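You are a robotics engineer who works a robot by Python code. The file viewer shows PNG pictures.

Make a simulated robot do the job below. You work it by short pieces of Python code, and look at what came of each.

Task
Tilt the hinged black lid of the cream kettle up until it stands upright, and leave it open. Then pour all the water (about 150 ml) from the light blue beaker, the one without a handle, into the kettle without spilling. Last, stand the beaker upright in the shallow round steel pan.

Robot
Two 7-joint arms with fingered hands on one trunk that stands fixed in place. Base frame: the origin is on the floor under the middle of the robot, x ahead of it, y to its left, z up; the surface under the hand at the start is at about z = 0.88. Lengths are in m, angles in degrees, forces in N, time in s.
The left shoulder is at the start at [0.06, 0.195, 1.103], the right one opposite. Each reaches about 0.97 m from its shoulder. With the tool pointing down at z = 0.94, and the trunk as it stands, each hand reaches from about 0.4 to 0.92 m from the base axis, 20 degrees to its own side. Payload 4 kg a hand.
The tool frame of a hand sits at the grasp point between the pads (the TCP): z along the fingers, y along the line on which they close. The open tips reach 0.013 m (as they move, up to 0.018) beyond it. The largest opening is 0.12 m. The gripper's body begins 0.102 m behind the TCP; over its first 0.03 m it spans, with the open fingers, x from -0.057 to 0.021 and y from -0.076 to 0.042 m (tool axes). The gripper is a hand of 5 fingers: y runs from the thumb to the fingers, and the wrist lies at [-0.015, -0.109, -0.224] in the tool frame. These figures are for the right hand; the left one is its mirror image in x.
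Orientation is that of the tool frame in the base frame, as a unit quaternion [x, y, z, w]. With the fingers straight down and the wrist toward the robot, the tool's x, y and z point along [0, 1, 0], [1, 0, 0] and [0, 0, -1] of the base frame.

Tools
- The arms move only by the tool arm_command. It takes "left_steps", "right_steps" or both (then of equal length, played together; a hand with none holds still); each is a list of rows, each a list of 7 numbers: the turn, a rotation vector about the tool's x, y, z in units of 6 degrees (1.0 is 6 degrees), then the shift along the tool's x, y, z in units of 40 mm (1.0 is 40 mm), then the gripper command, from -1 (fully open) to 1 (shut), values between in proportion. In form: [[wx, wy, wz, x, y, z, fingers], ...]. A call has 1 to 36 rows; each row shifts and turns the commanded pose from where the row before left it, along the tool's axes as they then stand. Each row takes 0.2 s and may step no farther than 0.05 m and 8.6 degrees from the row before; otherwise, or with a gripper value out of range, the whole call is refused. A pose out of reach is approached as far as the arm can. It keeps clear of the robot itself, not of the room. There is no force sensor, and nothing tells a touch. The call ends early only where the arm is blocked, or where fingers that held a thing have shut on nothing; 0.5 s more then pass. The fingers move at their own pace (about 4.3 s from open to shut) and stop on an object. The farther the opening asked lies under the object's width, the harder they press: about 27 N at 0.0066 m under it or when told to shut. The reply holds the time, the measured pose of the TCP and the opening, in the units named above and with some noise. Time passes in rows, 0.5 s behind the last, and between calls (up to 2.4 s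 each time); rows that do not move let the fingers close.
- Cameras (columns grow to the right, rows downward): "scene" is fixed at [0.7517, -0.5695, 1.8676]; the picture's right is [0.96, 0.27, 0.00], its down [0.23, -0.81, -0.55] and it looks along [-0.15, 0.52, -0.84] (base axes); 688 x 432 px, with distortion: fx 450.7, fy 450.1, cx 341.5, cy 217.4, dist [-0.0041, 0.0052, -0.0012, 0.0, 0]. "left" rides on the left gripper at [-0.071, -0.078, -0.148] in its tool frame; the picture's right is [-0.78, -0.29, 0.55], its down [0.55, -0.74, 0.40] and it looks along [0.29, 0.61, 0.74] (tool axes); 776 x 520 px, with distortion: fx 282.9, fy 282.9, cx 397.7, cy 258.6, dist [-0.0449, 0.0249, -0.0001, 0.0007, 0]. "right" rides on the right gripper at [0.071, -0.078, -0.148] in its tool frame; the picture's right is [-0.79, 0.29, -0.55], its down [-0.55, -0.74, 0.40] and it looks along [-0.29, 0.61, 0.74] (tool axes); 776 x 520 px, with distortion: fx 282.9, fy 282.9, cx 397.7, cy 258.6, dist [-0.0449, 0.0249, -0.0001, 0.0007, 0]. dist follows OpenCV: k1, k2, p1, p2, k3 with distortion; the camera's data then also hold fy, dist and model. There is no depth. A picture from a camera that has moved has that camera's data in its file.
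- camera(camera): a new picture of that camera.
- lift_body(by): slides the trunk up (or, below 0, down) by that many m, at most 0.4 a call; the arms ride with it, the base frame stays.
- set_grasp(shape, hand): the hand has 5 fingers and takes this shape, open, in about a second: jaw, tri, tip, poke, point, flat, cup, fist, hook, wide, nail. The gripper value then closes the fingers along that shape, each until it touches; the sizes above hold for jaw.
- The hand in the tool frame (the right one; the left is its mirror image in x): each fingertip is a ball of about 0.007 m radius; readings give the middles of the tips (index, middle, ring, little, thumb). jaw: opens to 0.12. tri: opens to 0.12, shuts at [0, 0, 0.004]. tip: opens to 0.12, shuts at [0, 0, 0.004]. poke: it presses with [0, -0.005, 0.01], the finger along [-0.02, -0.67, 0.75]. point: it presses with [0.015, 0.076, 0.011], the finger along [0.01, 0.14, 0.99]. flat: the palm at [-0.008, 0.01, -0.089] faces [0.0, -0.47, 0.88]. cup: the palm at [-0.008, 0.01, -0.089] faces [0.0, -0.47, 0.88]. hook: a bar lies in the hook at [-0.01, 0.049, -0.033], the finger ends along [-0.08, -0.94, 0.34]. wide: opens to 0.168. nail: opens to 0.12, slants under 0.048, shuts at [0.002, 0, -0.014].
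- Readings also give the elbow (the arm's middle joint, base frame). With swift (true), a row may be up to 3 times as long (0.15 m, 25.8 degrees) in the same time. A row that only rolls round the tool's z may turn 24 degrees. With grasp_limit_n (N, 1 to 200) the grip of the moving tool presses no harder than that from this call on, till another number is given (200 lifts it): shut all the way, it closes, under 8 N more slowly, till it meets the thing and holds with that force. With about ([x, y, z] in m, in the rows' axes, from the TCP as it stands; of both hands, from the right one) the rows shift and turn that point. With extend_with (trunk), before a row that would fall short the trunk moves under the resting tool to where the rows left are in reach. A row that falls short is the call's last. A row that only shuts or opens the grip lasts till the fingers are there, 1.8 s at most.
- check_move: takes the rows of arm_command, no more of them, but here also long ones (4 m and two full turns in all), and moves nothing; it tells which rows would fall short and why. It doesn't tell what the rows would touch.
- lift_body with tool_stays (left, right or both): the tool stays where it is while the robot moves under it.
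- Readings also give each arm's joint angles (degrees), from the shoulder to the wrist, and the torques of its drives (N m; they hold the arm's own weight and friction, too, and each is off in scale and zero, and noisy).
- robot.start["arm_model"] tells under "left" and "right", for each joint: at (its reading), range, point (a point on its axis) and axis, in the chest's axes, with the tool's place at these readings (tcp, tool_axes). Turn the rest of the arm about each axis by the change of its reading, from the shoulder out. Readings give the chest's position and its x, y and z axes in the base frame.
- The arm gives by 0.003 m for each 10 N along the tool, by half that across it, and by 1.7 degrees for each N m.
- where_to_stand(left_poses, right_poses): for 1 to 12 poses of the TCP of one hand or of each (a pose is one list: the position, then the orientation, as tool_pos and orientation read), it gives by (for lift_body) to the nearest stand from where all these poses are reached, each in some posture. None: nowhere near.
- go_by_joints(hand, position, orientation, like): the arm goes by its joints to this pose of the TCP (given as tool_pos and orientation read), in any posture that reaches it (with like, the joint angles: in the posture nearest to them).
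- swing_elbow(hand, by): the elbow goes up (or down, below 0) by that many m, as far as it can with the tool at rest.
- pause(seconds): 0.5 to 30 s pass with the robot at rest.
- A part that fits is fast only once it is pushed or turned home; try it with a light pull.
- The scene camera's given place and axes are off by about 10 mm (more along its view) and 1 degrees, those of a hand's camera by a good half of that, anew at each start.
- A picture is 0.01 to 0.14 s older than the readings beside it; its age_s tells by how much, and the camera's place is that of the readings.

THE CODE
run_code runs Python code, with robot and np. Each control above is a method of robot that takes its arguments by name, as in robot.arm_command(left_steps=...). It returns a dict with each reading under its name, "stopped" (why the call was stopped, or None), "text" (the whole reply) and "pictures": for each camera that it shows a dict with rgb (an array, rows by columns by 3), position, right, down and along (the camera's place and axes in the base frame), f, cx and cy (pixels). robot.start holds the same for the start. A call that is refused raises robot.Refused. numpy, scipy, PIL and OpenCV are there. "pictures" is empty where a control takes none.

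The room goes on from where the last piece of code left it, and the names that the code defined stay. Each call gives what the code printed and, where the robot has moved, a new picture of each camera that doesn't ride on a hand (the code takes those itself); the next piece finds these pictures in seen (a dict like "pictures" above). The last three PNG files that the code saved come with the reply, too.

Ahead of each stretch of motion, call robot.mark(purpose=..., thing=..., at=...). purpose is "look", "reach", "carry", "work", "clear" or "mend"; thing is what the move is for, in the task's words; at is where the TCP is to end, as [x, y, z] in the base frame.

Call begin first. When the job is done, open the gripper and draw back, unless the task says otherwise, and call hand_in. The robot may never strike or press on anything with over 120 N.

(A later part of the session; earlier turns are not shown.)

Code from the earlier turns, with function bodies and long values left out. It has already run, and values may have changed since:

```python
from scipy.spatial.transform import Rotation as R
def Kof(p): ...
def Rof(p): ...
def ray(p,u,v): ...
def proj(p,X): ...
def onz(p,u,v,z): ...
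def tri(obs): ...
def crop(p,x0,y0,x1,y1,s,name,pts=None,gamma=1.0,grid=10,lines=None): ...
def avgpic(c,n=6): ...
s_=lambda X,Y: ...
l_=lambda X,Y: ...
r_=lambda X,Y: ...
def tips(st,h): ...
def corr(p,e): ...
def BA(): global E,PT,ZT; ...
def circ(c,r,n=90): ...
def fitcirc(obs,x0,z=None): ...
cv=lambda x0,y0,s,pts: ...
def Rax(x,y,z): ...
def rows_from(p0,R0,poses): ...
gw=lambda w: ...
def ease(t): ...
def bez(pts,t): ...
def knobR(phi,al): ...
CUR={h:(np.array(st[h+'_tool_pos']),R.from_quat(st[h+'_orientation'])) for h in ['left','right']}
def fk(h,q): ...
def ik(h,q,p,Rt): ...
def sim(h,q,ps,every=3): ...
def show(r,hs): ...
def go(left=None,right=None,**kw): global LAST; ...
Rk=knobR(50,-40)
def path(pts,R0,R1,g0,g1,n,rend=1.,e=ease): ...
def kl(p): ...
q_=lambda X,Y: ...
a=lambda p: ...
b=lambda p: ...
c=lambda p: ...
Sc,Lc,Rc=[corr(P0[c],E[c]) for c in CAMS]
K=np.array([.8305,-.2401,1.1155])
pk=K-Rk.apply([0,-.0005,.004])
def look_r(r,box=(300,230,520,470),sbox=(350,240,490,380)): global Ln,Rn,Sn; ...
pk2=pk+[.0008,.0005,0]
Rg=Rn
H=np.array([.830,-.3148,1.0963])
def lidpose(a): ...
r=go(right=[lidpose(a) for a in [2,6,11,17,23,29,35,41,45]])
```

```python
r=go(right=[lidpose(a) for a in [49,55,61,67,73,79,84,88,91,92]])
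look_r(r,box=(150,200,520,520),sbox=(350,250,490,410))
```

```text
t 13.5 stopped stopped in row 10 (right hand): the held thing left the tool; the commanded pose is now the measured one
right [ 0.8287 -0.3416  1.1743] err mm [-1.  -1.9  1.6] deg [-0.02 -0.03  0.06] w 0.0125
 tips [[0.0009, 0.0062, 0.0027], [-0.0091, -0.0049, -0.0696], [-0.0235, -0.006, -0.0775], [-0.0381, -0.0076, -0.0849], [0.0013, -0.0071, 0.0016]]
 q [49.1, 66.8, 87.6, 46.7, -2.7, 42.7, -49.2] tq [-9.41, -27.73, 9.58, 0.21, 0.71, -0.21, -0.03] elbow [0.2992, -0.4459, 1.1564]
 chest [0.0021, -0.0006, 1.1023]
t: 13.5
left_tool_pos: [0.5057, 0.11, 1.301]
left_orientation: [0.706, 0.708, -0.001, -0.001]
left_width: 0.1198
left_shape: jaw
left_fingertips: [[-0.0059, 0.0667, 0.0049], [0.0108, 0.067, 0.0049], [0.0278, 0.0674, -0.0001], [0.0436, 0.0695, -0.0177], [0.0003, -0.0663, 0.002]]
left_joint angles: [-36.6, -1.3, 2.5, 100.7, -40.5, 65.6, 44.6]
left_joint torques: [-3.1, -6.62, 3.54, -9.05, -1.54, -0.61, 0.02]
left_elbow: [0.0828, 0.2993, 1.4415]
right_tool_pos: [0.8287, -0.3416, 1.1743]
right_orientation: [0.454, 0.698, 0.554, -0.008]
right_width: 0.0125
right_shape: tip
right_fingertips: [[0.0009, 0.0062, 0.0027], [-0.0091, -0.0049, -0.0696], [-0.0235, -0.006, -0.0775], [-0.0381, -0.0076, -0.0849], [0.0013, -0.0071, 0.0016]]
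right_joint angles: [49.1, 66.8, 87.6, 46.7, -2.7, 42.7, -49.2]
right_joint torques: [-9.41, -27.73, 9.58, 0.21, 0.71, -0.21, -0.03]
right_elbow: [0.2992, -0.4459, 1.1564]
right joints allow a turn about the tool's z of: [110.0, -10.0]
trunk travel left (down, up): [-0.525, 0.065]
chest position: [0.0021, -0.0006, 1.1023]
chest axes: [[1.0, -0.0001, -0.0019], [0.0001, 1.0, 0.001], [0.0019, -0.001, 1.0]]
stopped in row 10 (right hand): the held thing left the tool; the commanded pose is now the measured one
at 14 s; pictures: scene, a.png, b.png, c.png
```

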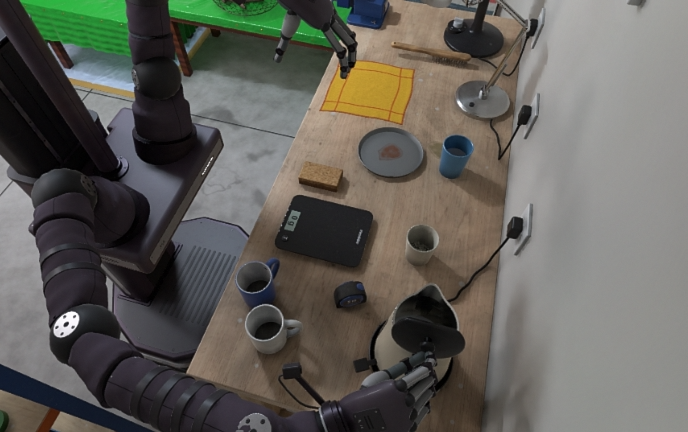

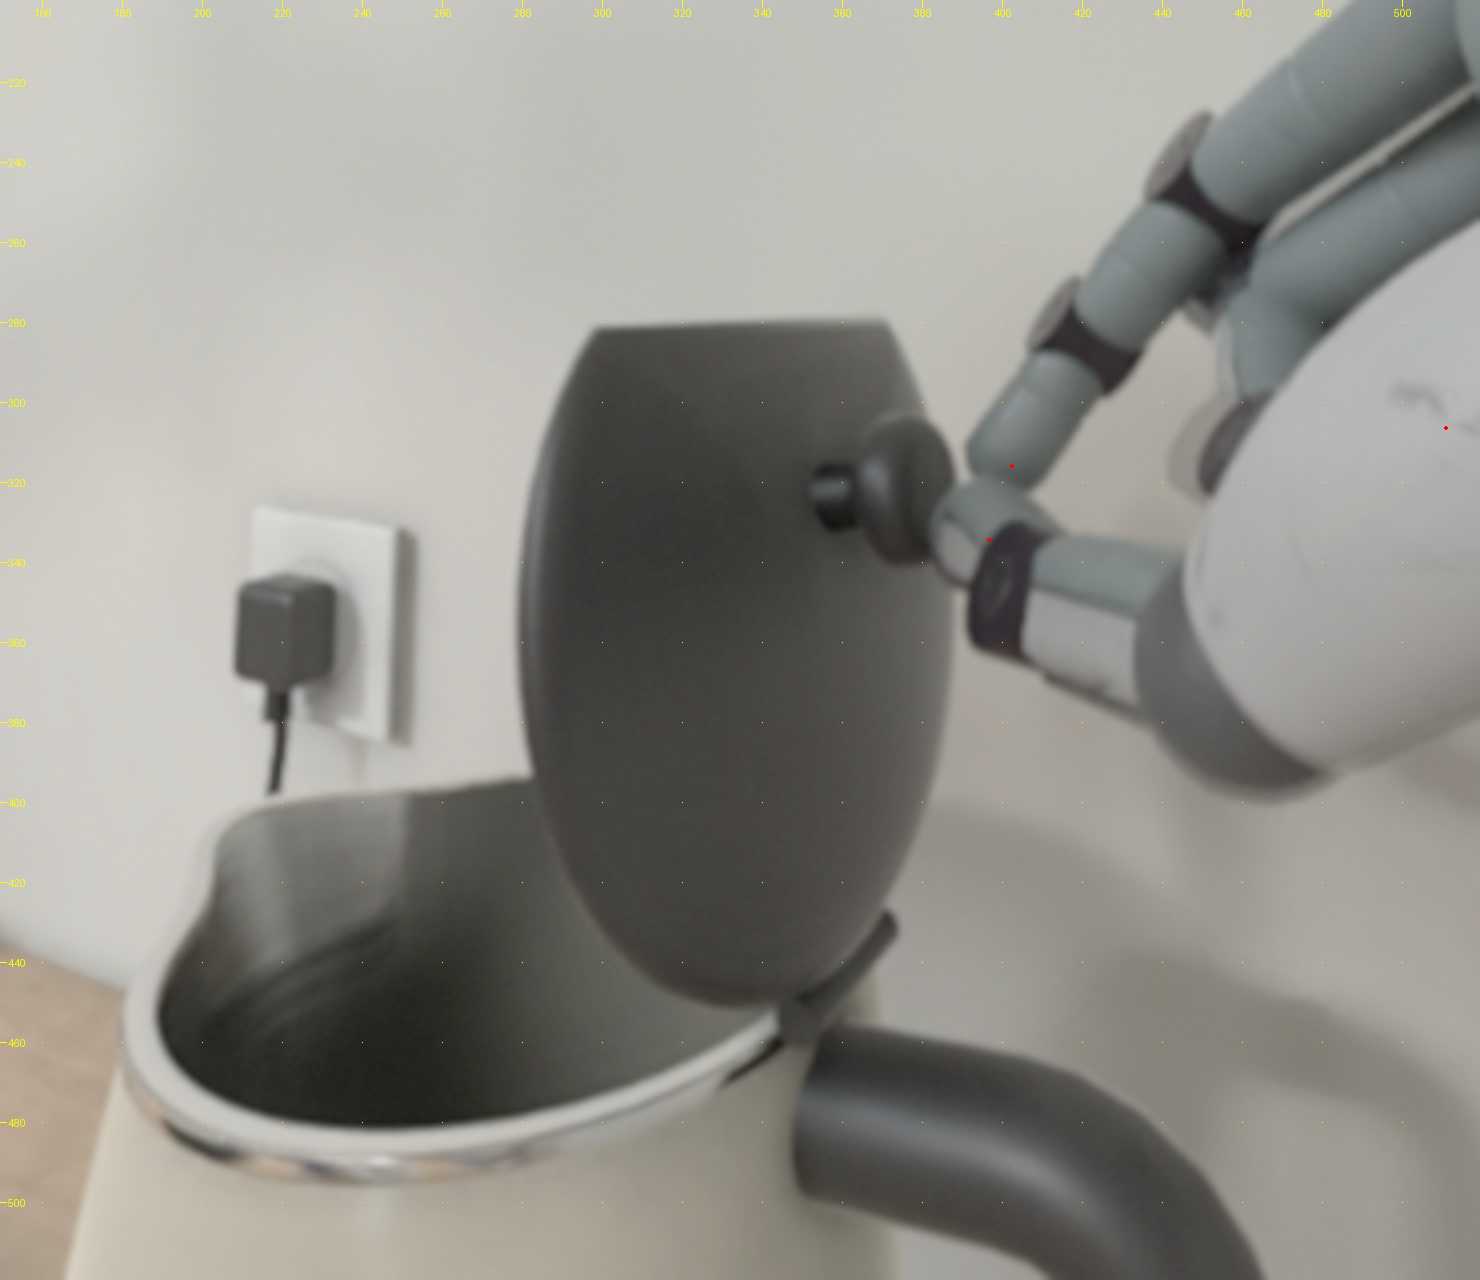

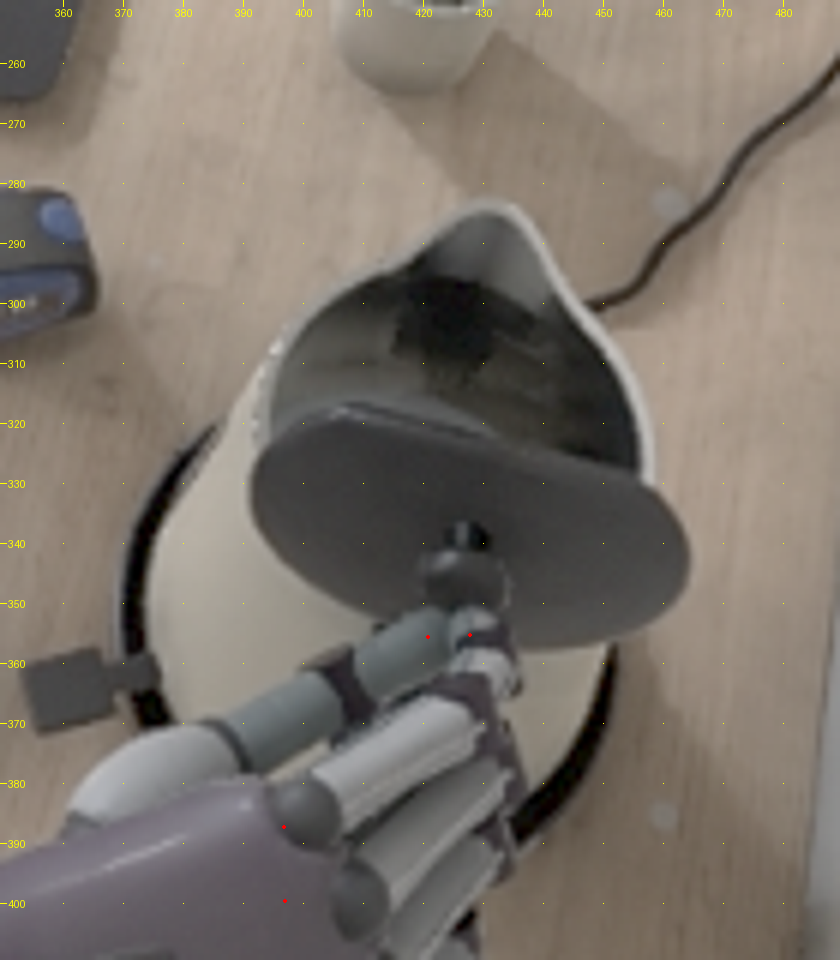

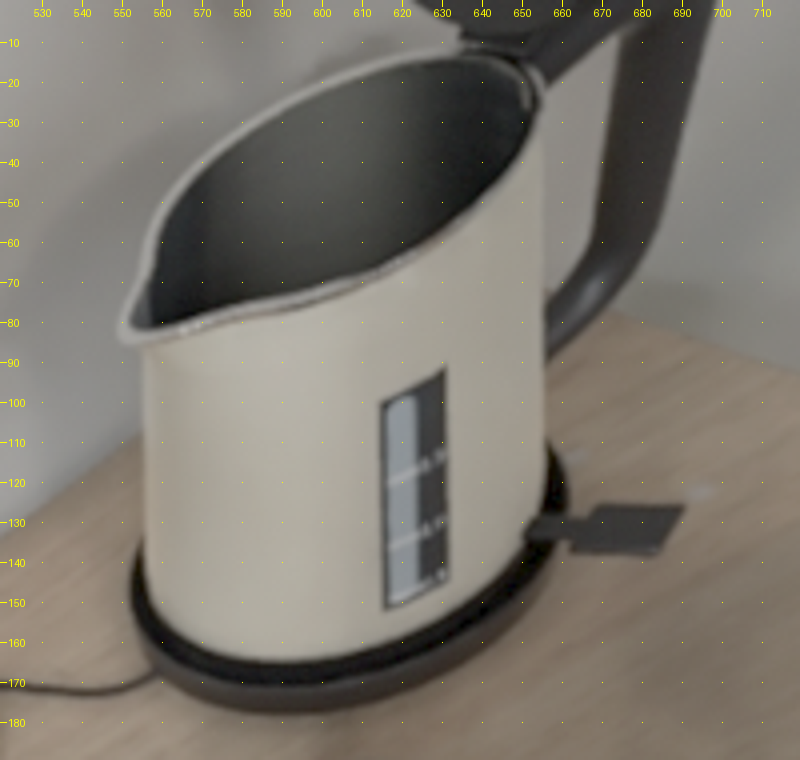

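```python
CUR['right']=(np.array(r['right_tool_pos']),R.from_quat(r['right_orientation']))
def ang(X): return np.degrees(np.arctan2(X[2]-H[2],X[1]-H[1])), np.hypot(X[2]-H[2],X[1]-H[1])
kn=tri([(Rn,376,321.3),(Sn,427,346.3)]); print(kn,ang(kn[0]),ang([.83,-.240,1.1177]))
c1=tri([(Rn,298.5,281),(Sn,402.5,317.5)]); print(c1,ang(c1[0]))
c2=tri([(Rn,371,279),(Sn,449,326.5)]); print(c2,ang(c2[0]))
print('hinge',tri([(Rn,372,430.5),(Ln,636.5,6.3)]))
print('closed c1,c2',tri([(Rg,332,270.5),(Sc,409,294.7)]),tri([(Rg,399,274),(Sc,450.5,305.6)]))
def lidcirc(a): 
    return H+R.from_rotvec([a,0,0],degrees=True).apply(circ([.83,-.253,1.0955],.0597)-H)
crop(Rn,170,250,450,520,4,'a.png',gamma=.55,grid=20,lines=[(proj(Rn,lidcirc(a)),c) for a,c in [(0,'cyan'),(75,'red'),(80,'lime'),(85,'yellow'),(90,'cyan')]])
crop(Sn,350,250,490,410,6,'b.png',gamma=.55,lines=[(proj(Sn,lidcirc(a)),c) for a,c in [(0,'cyan'),(75,'red'),(80,'lime'),(85,'yellow'),(90,'cyan')]])
```

```text
(array([ 0.8301, -0.3235,  1.1741]), [array([1. , 0.3]), array([-0.1, -0.4])]) (np.float64(96.35498722396628), np.float64(0.07825657673125185)) (np.float64(15.965627460644424), np.float64(0.0778010282708397))
(array([ 0.7837, -0.2998,  1.2001]), [array([-1.6, -0.5]), array([0.2, 0.5])]) (np.float64(81.80295834232246), np.float64(0.10485724713498643))
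(array([ 0.8565, -0.2992,  1.2009]), [array([-6.7, -2.2]), array([0.8, 3.5])]) (np.float64(81.50946440027234), np.float64(0.10576303387376736))
hinge (array([ 0.8449, -0.3147,  1.0965]), [array([ 0., -0.]), array([0., 0.])])
closed c1,c2 (array([ 0.7911, -0.2099,  1.0937]), [array([ 0.1, -0.1]), array([-0.,  0.])]) (array([ 0.8674, -0.2121,  1.0998]), [array([-0.4,  0.7]), array([ 0.1, -0.3])])
at 14 s; pictures: a.png, b.png
```

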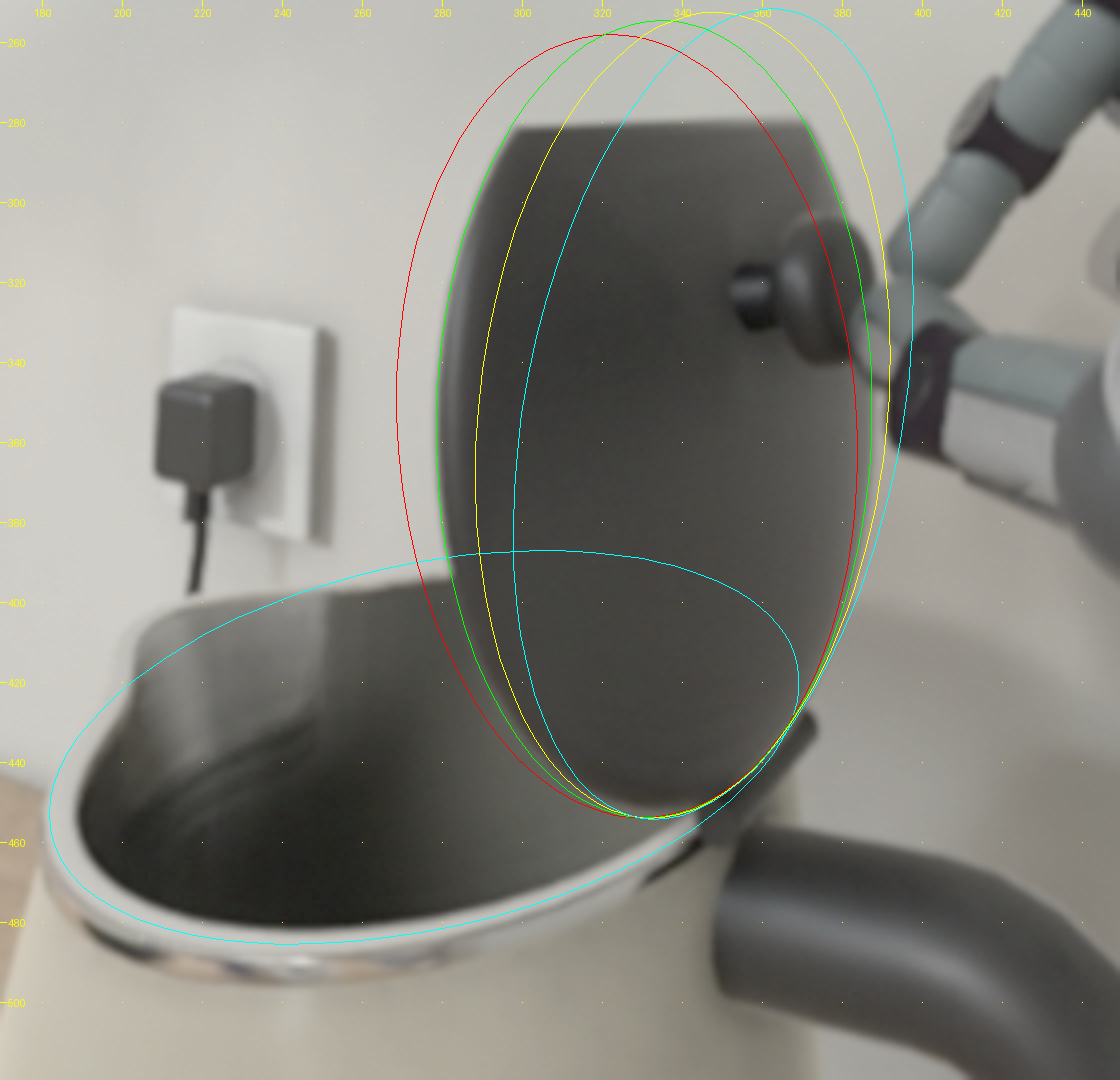

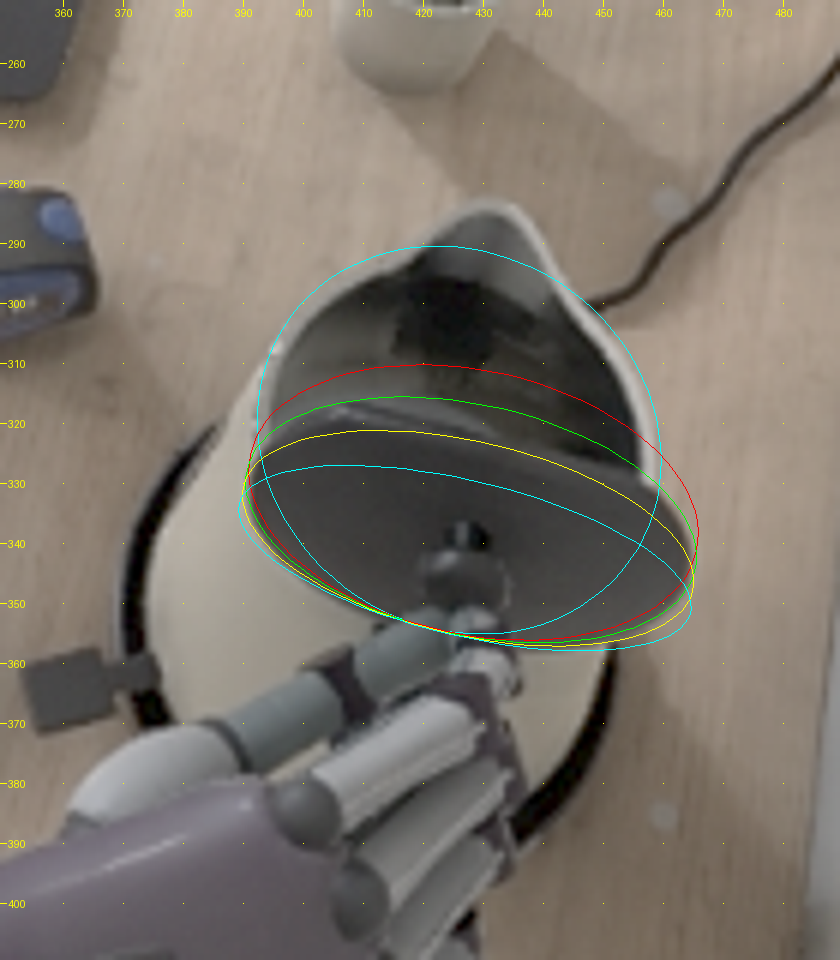

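```python
S80,L80,R80=Sn,Ln,Rn
Q=R.from_rotvec([80.4,0,0],degrees=True); Rk2=Q*Rk
K2=kn[0]+Q.apply([0,0,-.004]); pk3=K2-Rk2.apply([0,-.0005,.004]); print(pk3,lidpose(80.4)[0])
robot.mark(purpose="mend",thing="hinged black lid of the cream kettle",at=pk3.tolist())
r=go(right=[(*CUR['right'],gw(.034))]+path([CUR['right'][0],pk3],CUR['right'][1],Rk2,gw(.034),gw(.034),4))
print(tips(r,'right')[[0,4]].mean(0),K2)
look_r(r,box=(250,230,520,500),sbox=(350,250,490,410))
```

```text
[ 0.8285 -0.3222  1.1759] [ 0.8297 -0.3239  1.1762]
t 16.8 stopped None
right [ 0.8287 -0.3213  1.1769] err mm [0.2 0.9 1. ] deg [0.09 0.07 0.05] w 0.0323
 tips [[0.001, 0.0241, 0.0047], [-0.0078, -0.0072, -0.0545], [-0.0241, -0.011, -0.0661], [-0.0364, -0.0107, -0.0732], [-0.0001, -0.0253, 0.0039]]
 q [47.5, 61.3, 82.4, 50.6, -6.6, 40.6, -49.4] tq [-9.17, -27.85, 9.32, -0.45, 0.53, -0.47, 0.07] elbow [0.2983, -0.4426, 1.1885]
 chest [0.0021, -0.0005, 1.1022]
[ 0.8302 -0.3181  1.1743] [ 0.8301 -0.3195  1.1734]
at 17 s; pictures: scene, a.png, b.png, c.png
```

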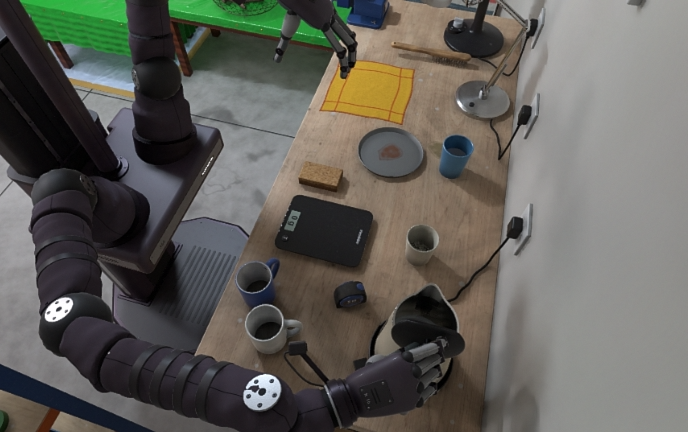

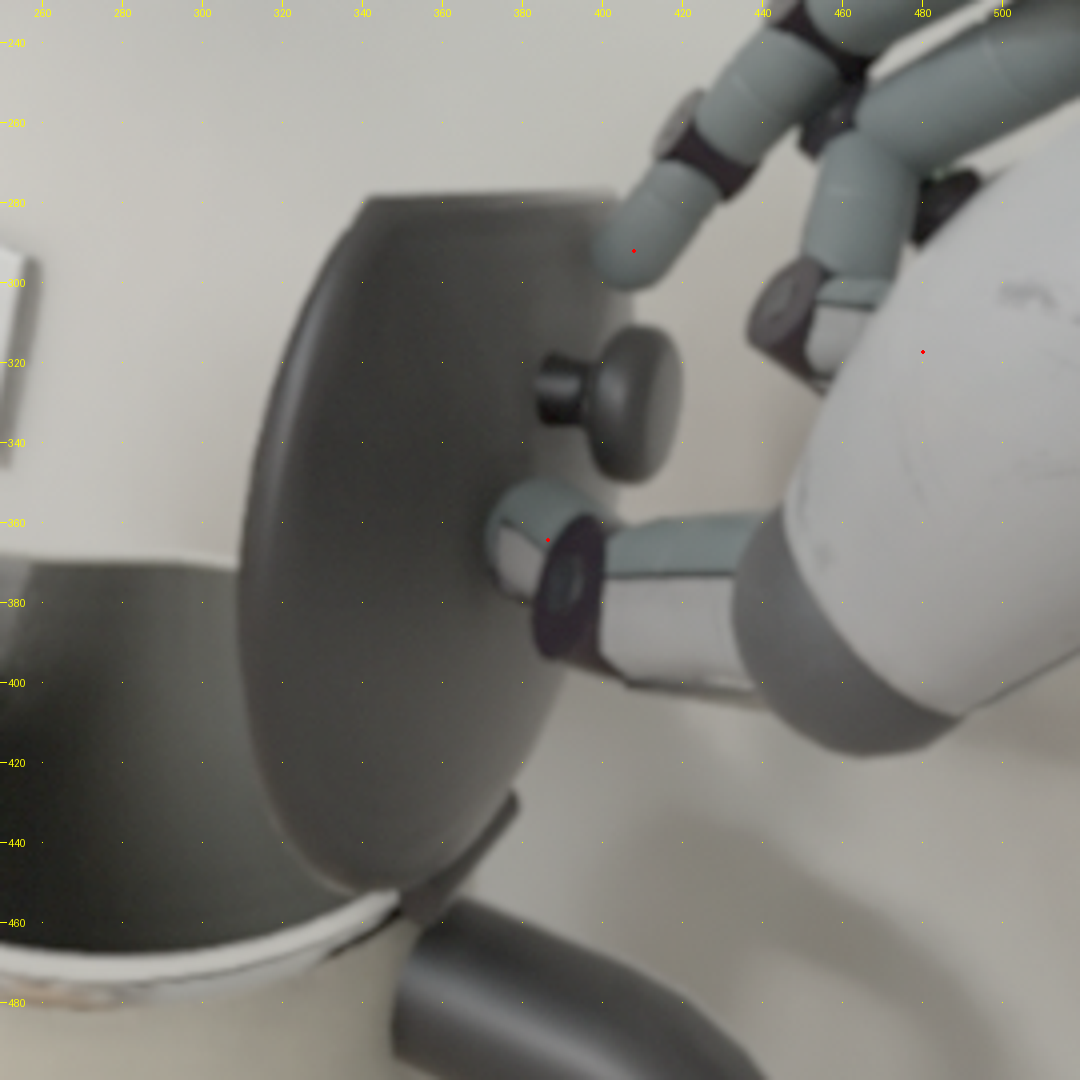

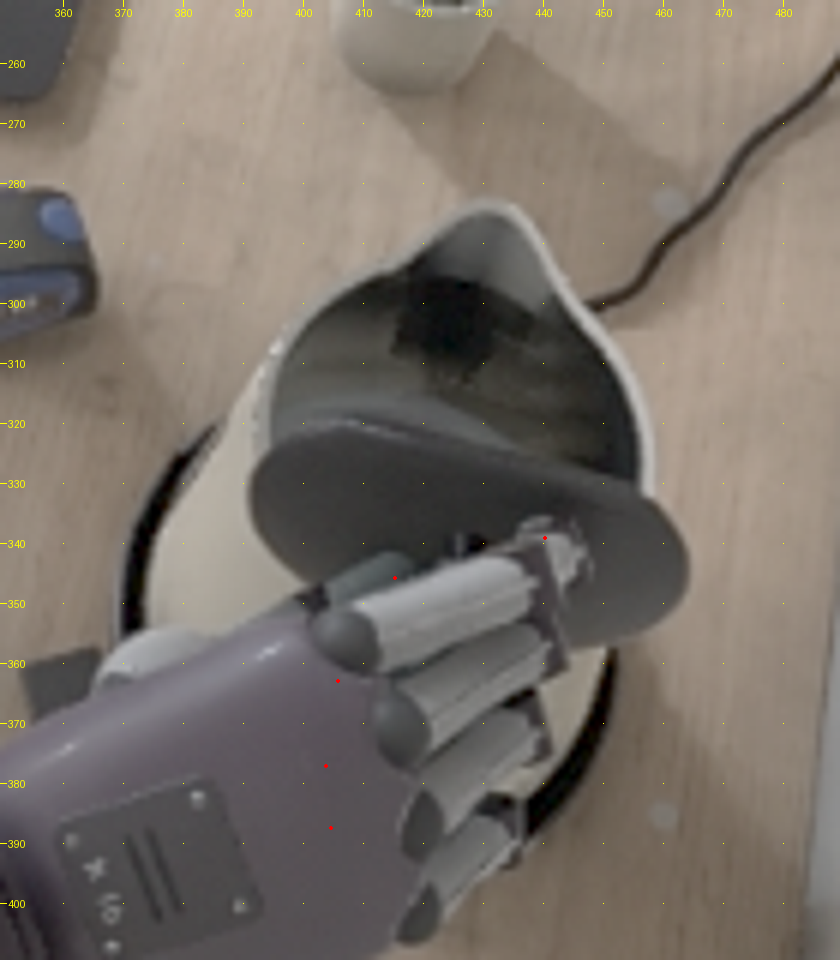

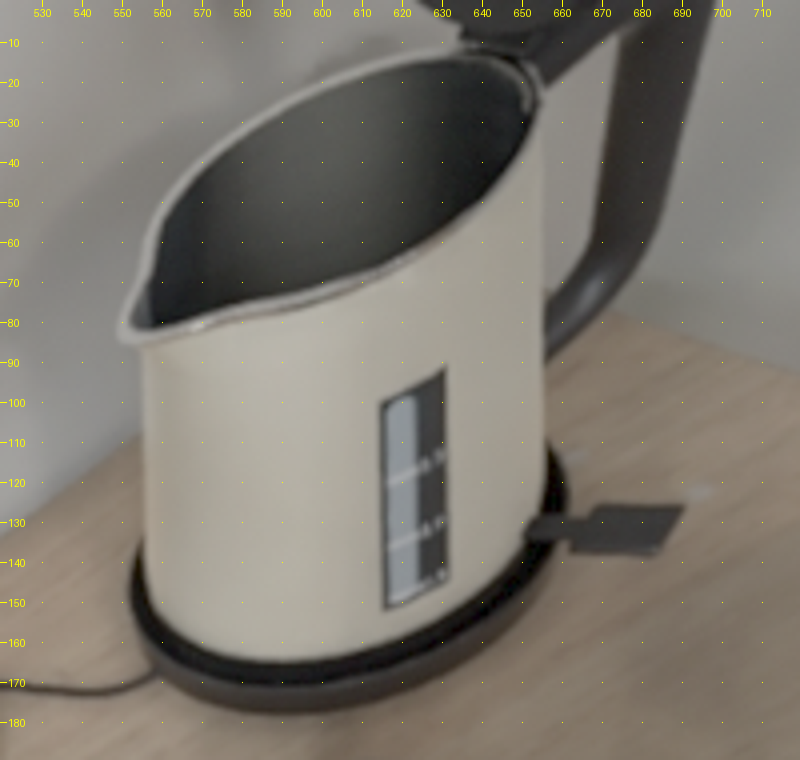

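```python
def knob_from(p,u,v):
    d=ray(p,u,v); X=p['position']+d*(.8303-p['position'][0])/d[0]; return X,ang(X)[0]-15.97,ang(X)[1]
print(knob_from(Rn,407.7,330.3),knob_from(R80,376,321.3))
for a in (82.5,):
    Qi=R.from_rotvec([-a,0,0],degrees=True); print(H+Qi.apply(tips(r,'right')[[0,4]]-H))
ls=[(80,'lime'),(82.5,'red'),(85,'yellow'),(90,'cyan')]
crop(Rn,230,230,480,500,4,'a.png',gamma=.55,grid=20,lines=[(proj(Rn,lidcirc(a)),c) for a,c in ls])
crop(Sn,380,290,480,370,10,'b.png',gamma=.55,lines=[(proj(Sn,lidcirc(a)),c) for a,c in ls])
crop(S80,380,290,480,370,10,'c.png',gamma=.55,lines=[(proj(Sn,lidcirc(a)),c) for a,c in ls])
```

```text
(array([ 0.8303, -0.3246,  1.1732]), np.float64(81.32304524216525), np.float64(0.07749691136870498)) (array([ 0.8303, -0.3227,  1.1742]), np.float64(79.80132690038238), np.float64(0.07825871920751186))
[[ 0.8459 -0.2189  1.1084]
 [ 0.8144 -0.2569  1.1111]]
at 17 s; pictures: a.png, b.png, c.png
```

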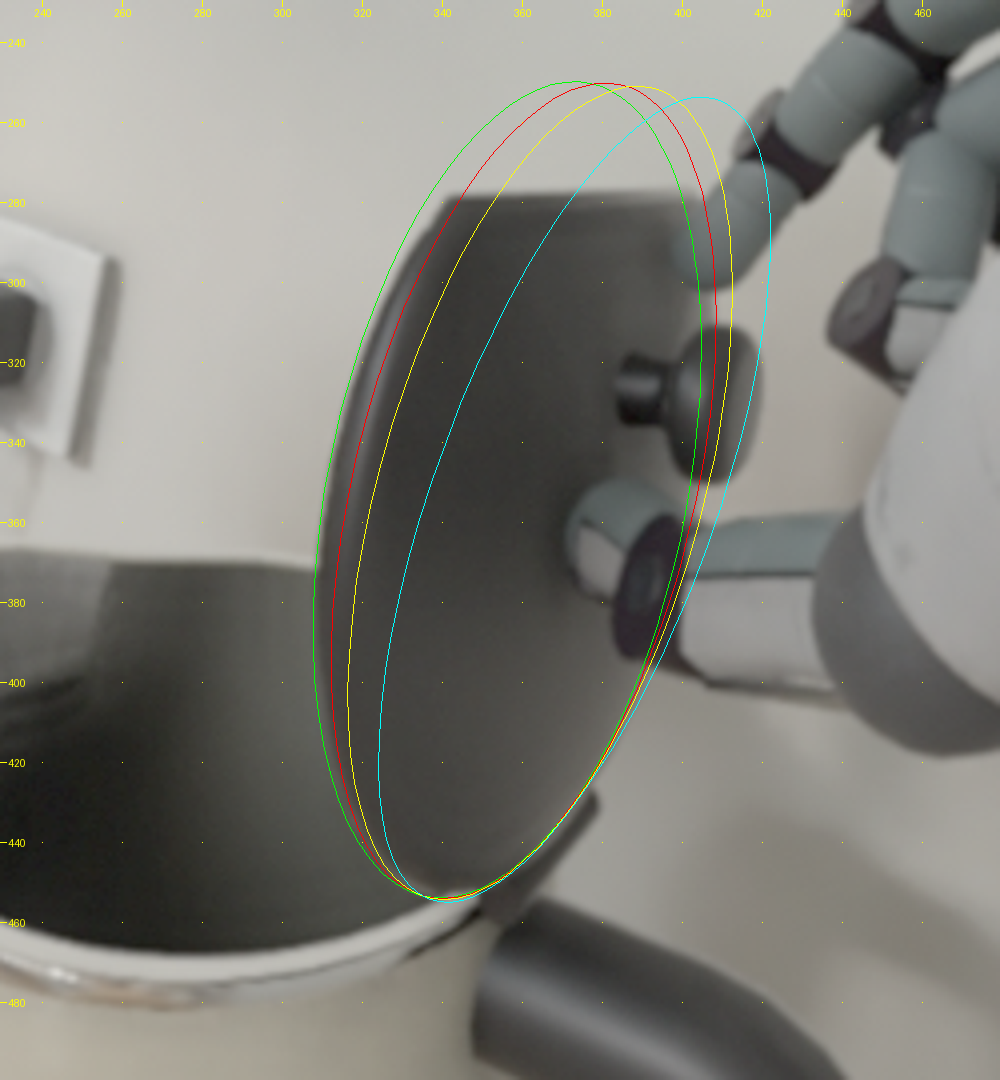

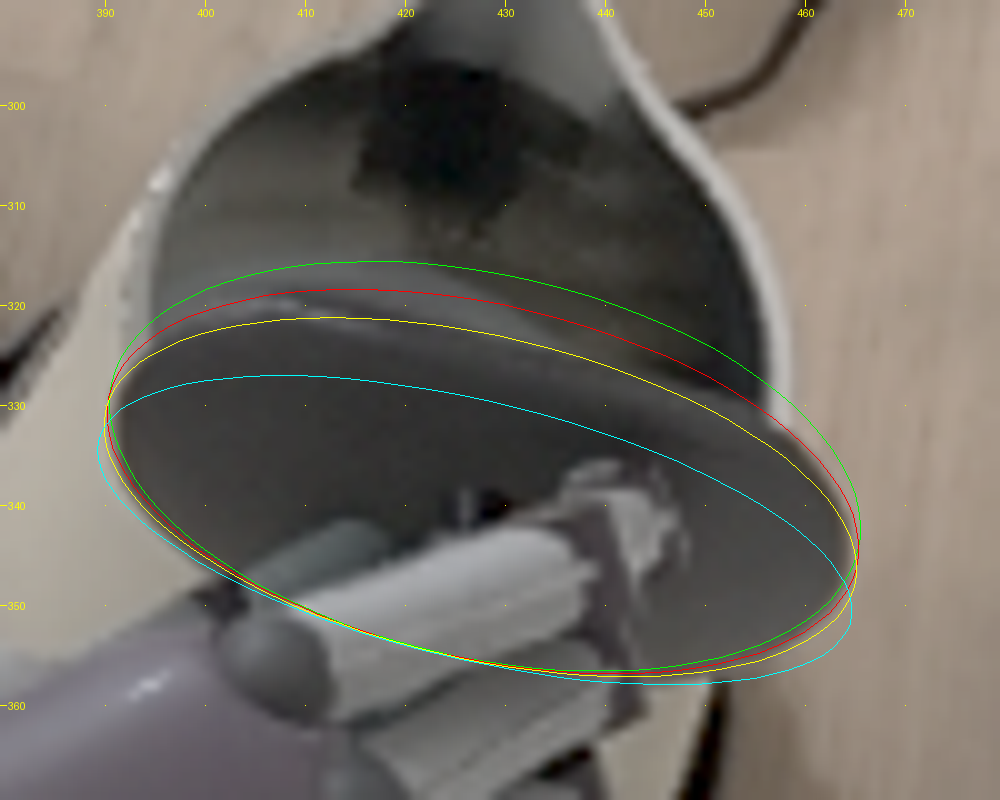

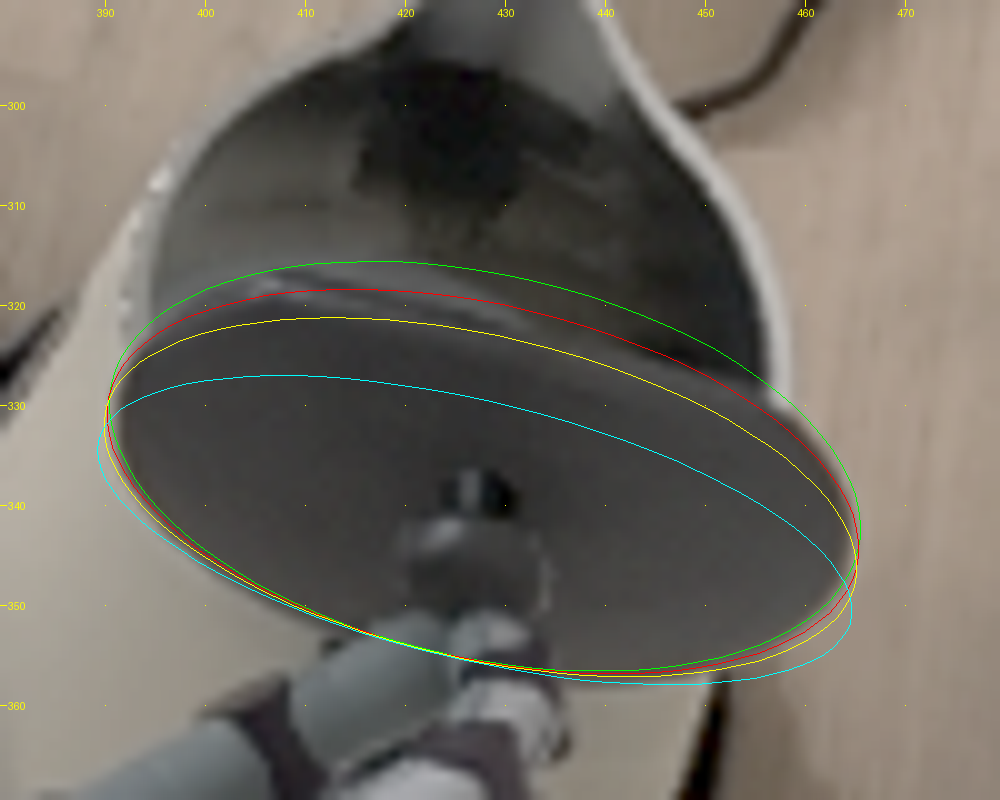

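```python
pb,Rb=CUR['right']; pb=pb+[0,0,-.001]
def lp2(a,g=1.):
    Q=R.from_rotvec([a,0,0],degrees=True); return (H+Q.apply(pb-H),Q*Rb,g)
robot.mark(purpose="work",thing="hinged black lid of the cream kettle",at=lp2(9)[0].tolist())
g=gw(.014)
r=go(right=[lp2(.5,g),lp2(1,g),lp2(1,g),lp2(1,g)]+[lp2(a,g) for a in [2,4,6,8,9]],grasp_limit_n=8)
look_r(r,box=(200,230,520,520),sbox=(350,250,490,410))
ls=[(0,'red'),(85,'yellow'),(90,'cyan')]
crop(Rn,180,230,480,520,4,'a.png',gamma=.55,grid=20,lines=[(proj(Rn,lidcirc(a)),c) for a,c in ls])
```

```text
t 19.2 stopped None
right [ 0.8279 -0.3304  1.1729] err mm [-0.6  4.   0.1] deg [-0.37 -0.12  0.13] w 0.0166
 tips [[0.001, 0.0136, 0.0048], [-0.0084, -0.0065, -0.065], [-0.0242, -0.008, -0.0737], [-0.0374, -0.0093, -0.0802], [0.0009, -0.016, 0.0029]]
 q [48.9, 65.5, 86.1, 48.4, -3.1, 41.7, -49.8] tq [-7.01, -27.14, 9.0, -0.99, 0.39, -0.58, -0.02] elbow [0.2996, -0.45, 1.1607]
 chest [0.0021, -0.0002, 1.1022]
at 19 s; pictures: scene, b.png, c.png, a.png
```

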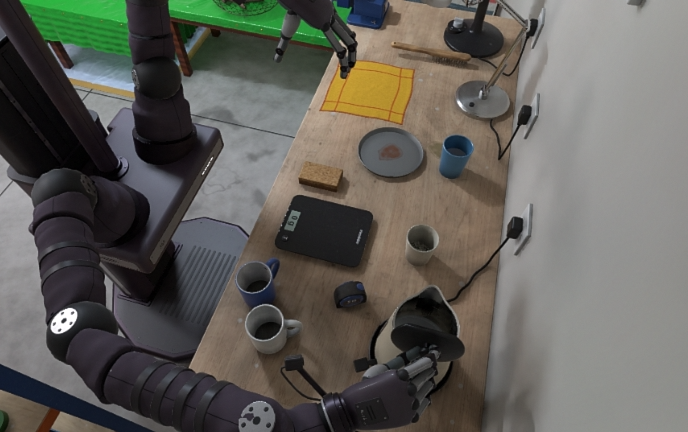

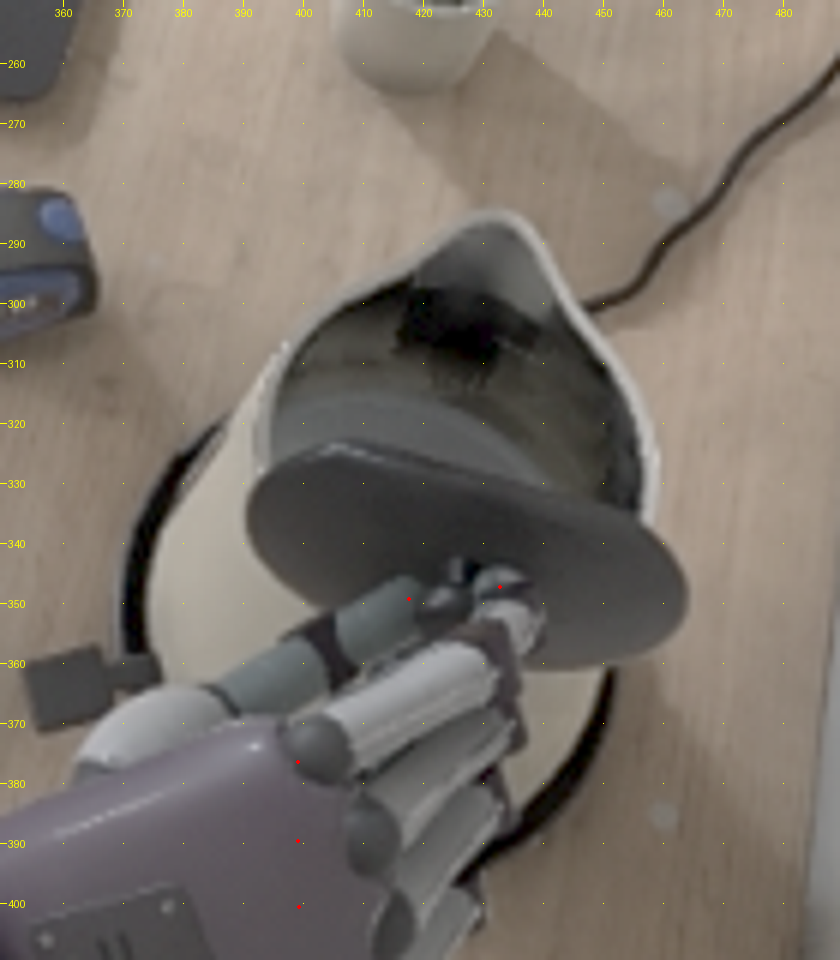

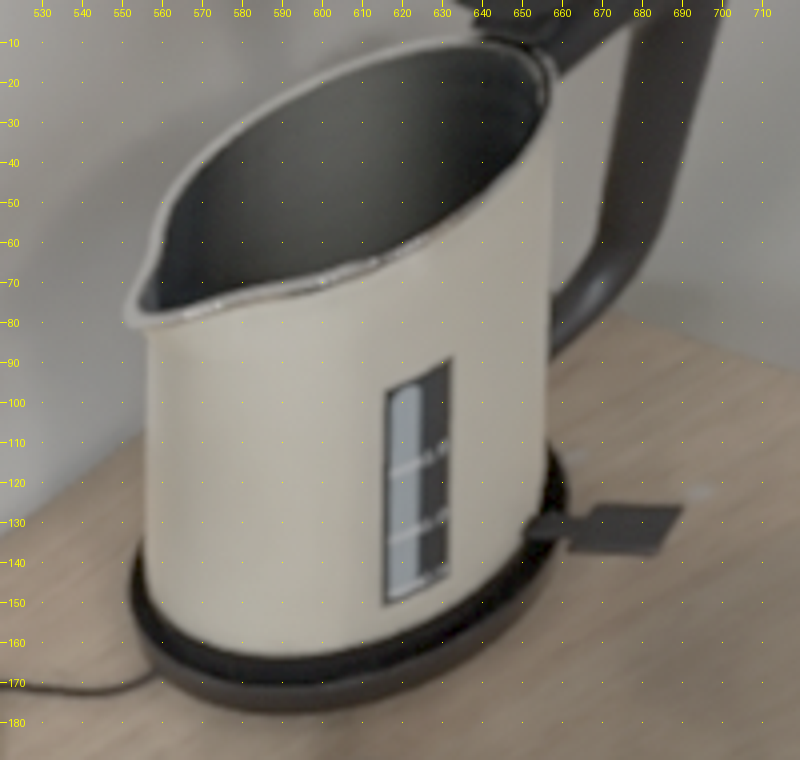

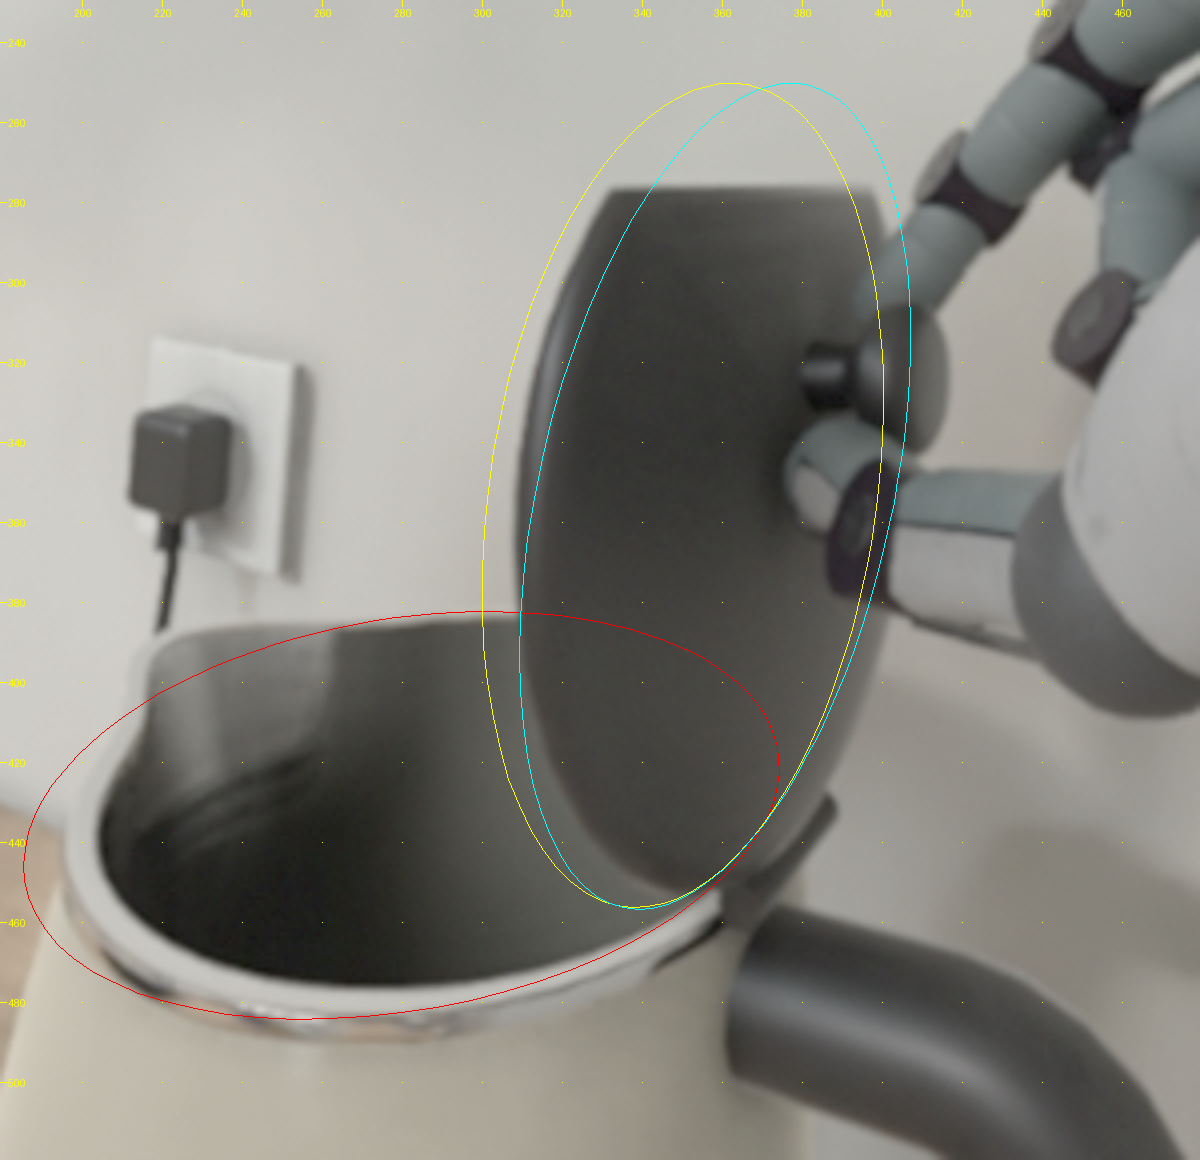

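```python
robot.mark(purpose="clear",thing="hinged black lid of the cream kettle",at=lp2(2)[0].tolist())
r=go(right=[lp2(a,g) for a in [8,6,4,2.5,2]]+[lp2(2,g),lp2(2,gw(.038))])
look_r(r,box=(200,230,520,520),sbox=(350,250,490,410))
ls=[(0,'red'),(80,'yellow'),(85,'cyan')]
crop(Rn,180,230,480,520,4,'a.png',gamma=.55,grid=20,lines=[(proj(Rn,lidcirc(a)),c) for a,c in ls])
```

```text
t 21.8 stopped None
right [ 0.828  -0.3231  1.1745] err mm [-0.5  1.8 -0.1] deg [ 0.08 -0.2   0.25] w 0.0384
 tips [[-0.0004, 0.0267, 0.0051], [-0.0076, -0.0084, -0.0561], [-0.0235, -0.0102, -0.0655], [-0.0366, -0.0097, -0.074], [-0.0002, -0.0278, 0.0036]]
 q [48.0, 62.2, 83.2, 50.3, -5.4, 40.6, -49.8] tq [-9.24, -27.35, 9.7, -0.59, 0.5, -0.42, 0.01] elbow [0.2987, -0.443, 1.1808]
 chest [0.0021, -0.0005, 1.1022]
at 22 s; pictures: scene, b.png, c.png, a.png
```

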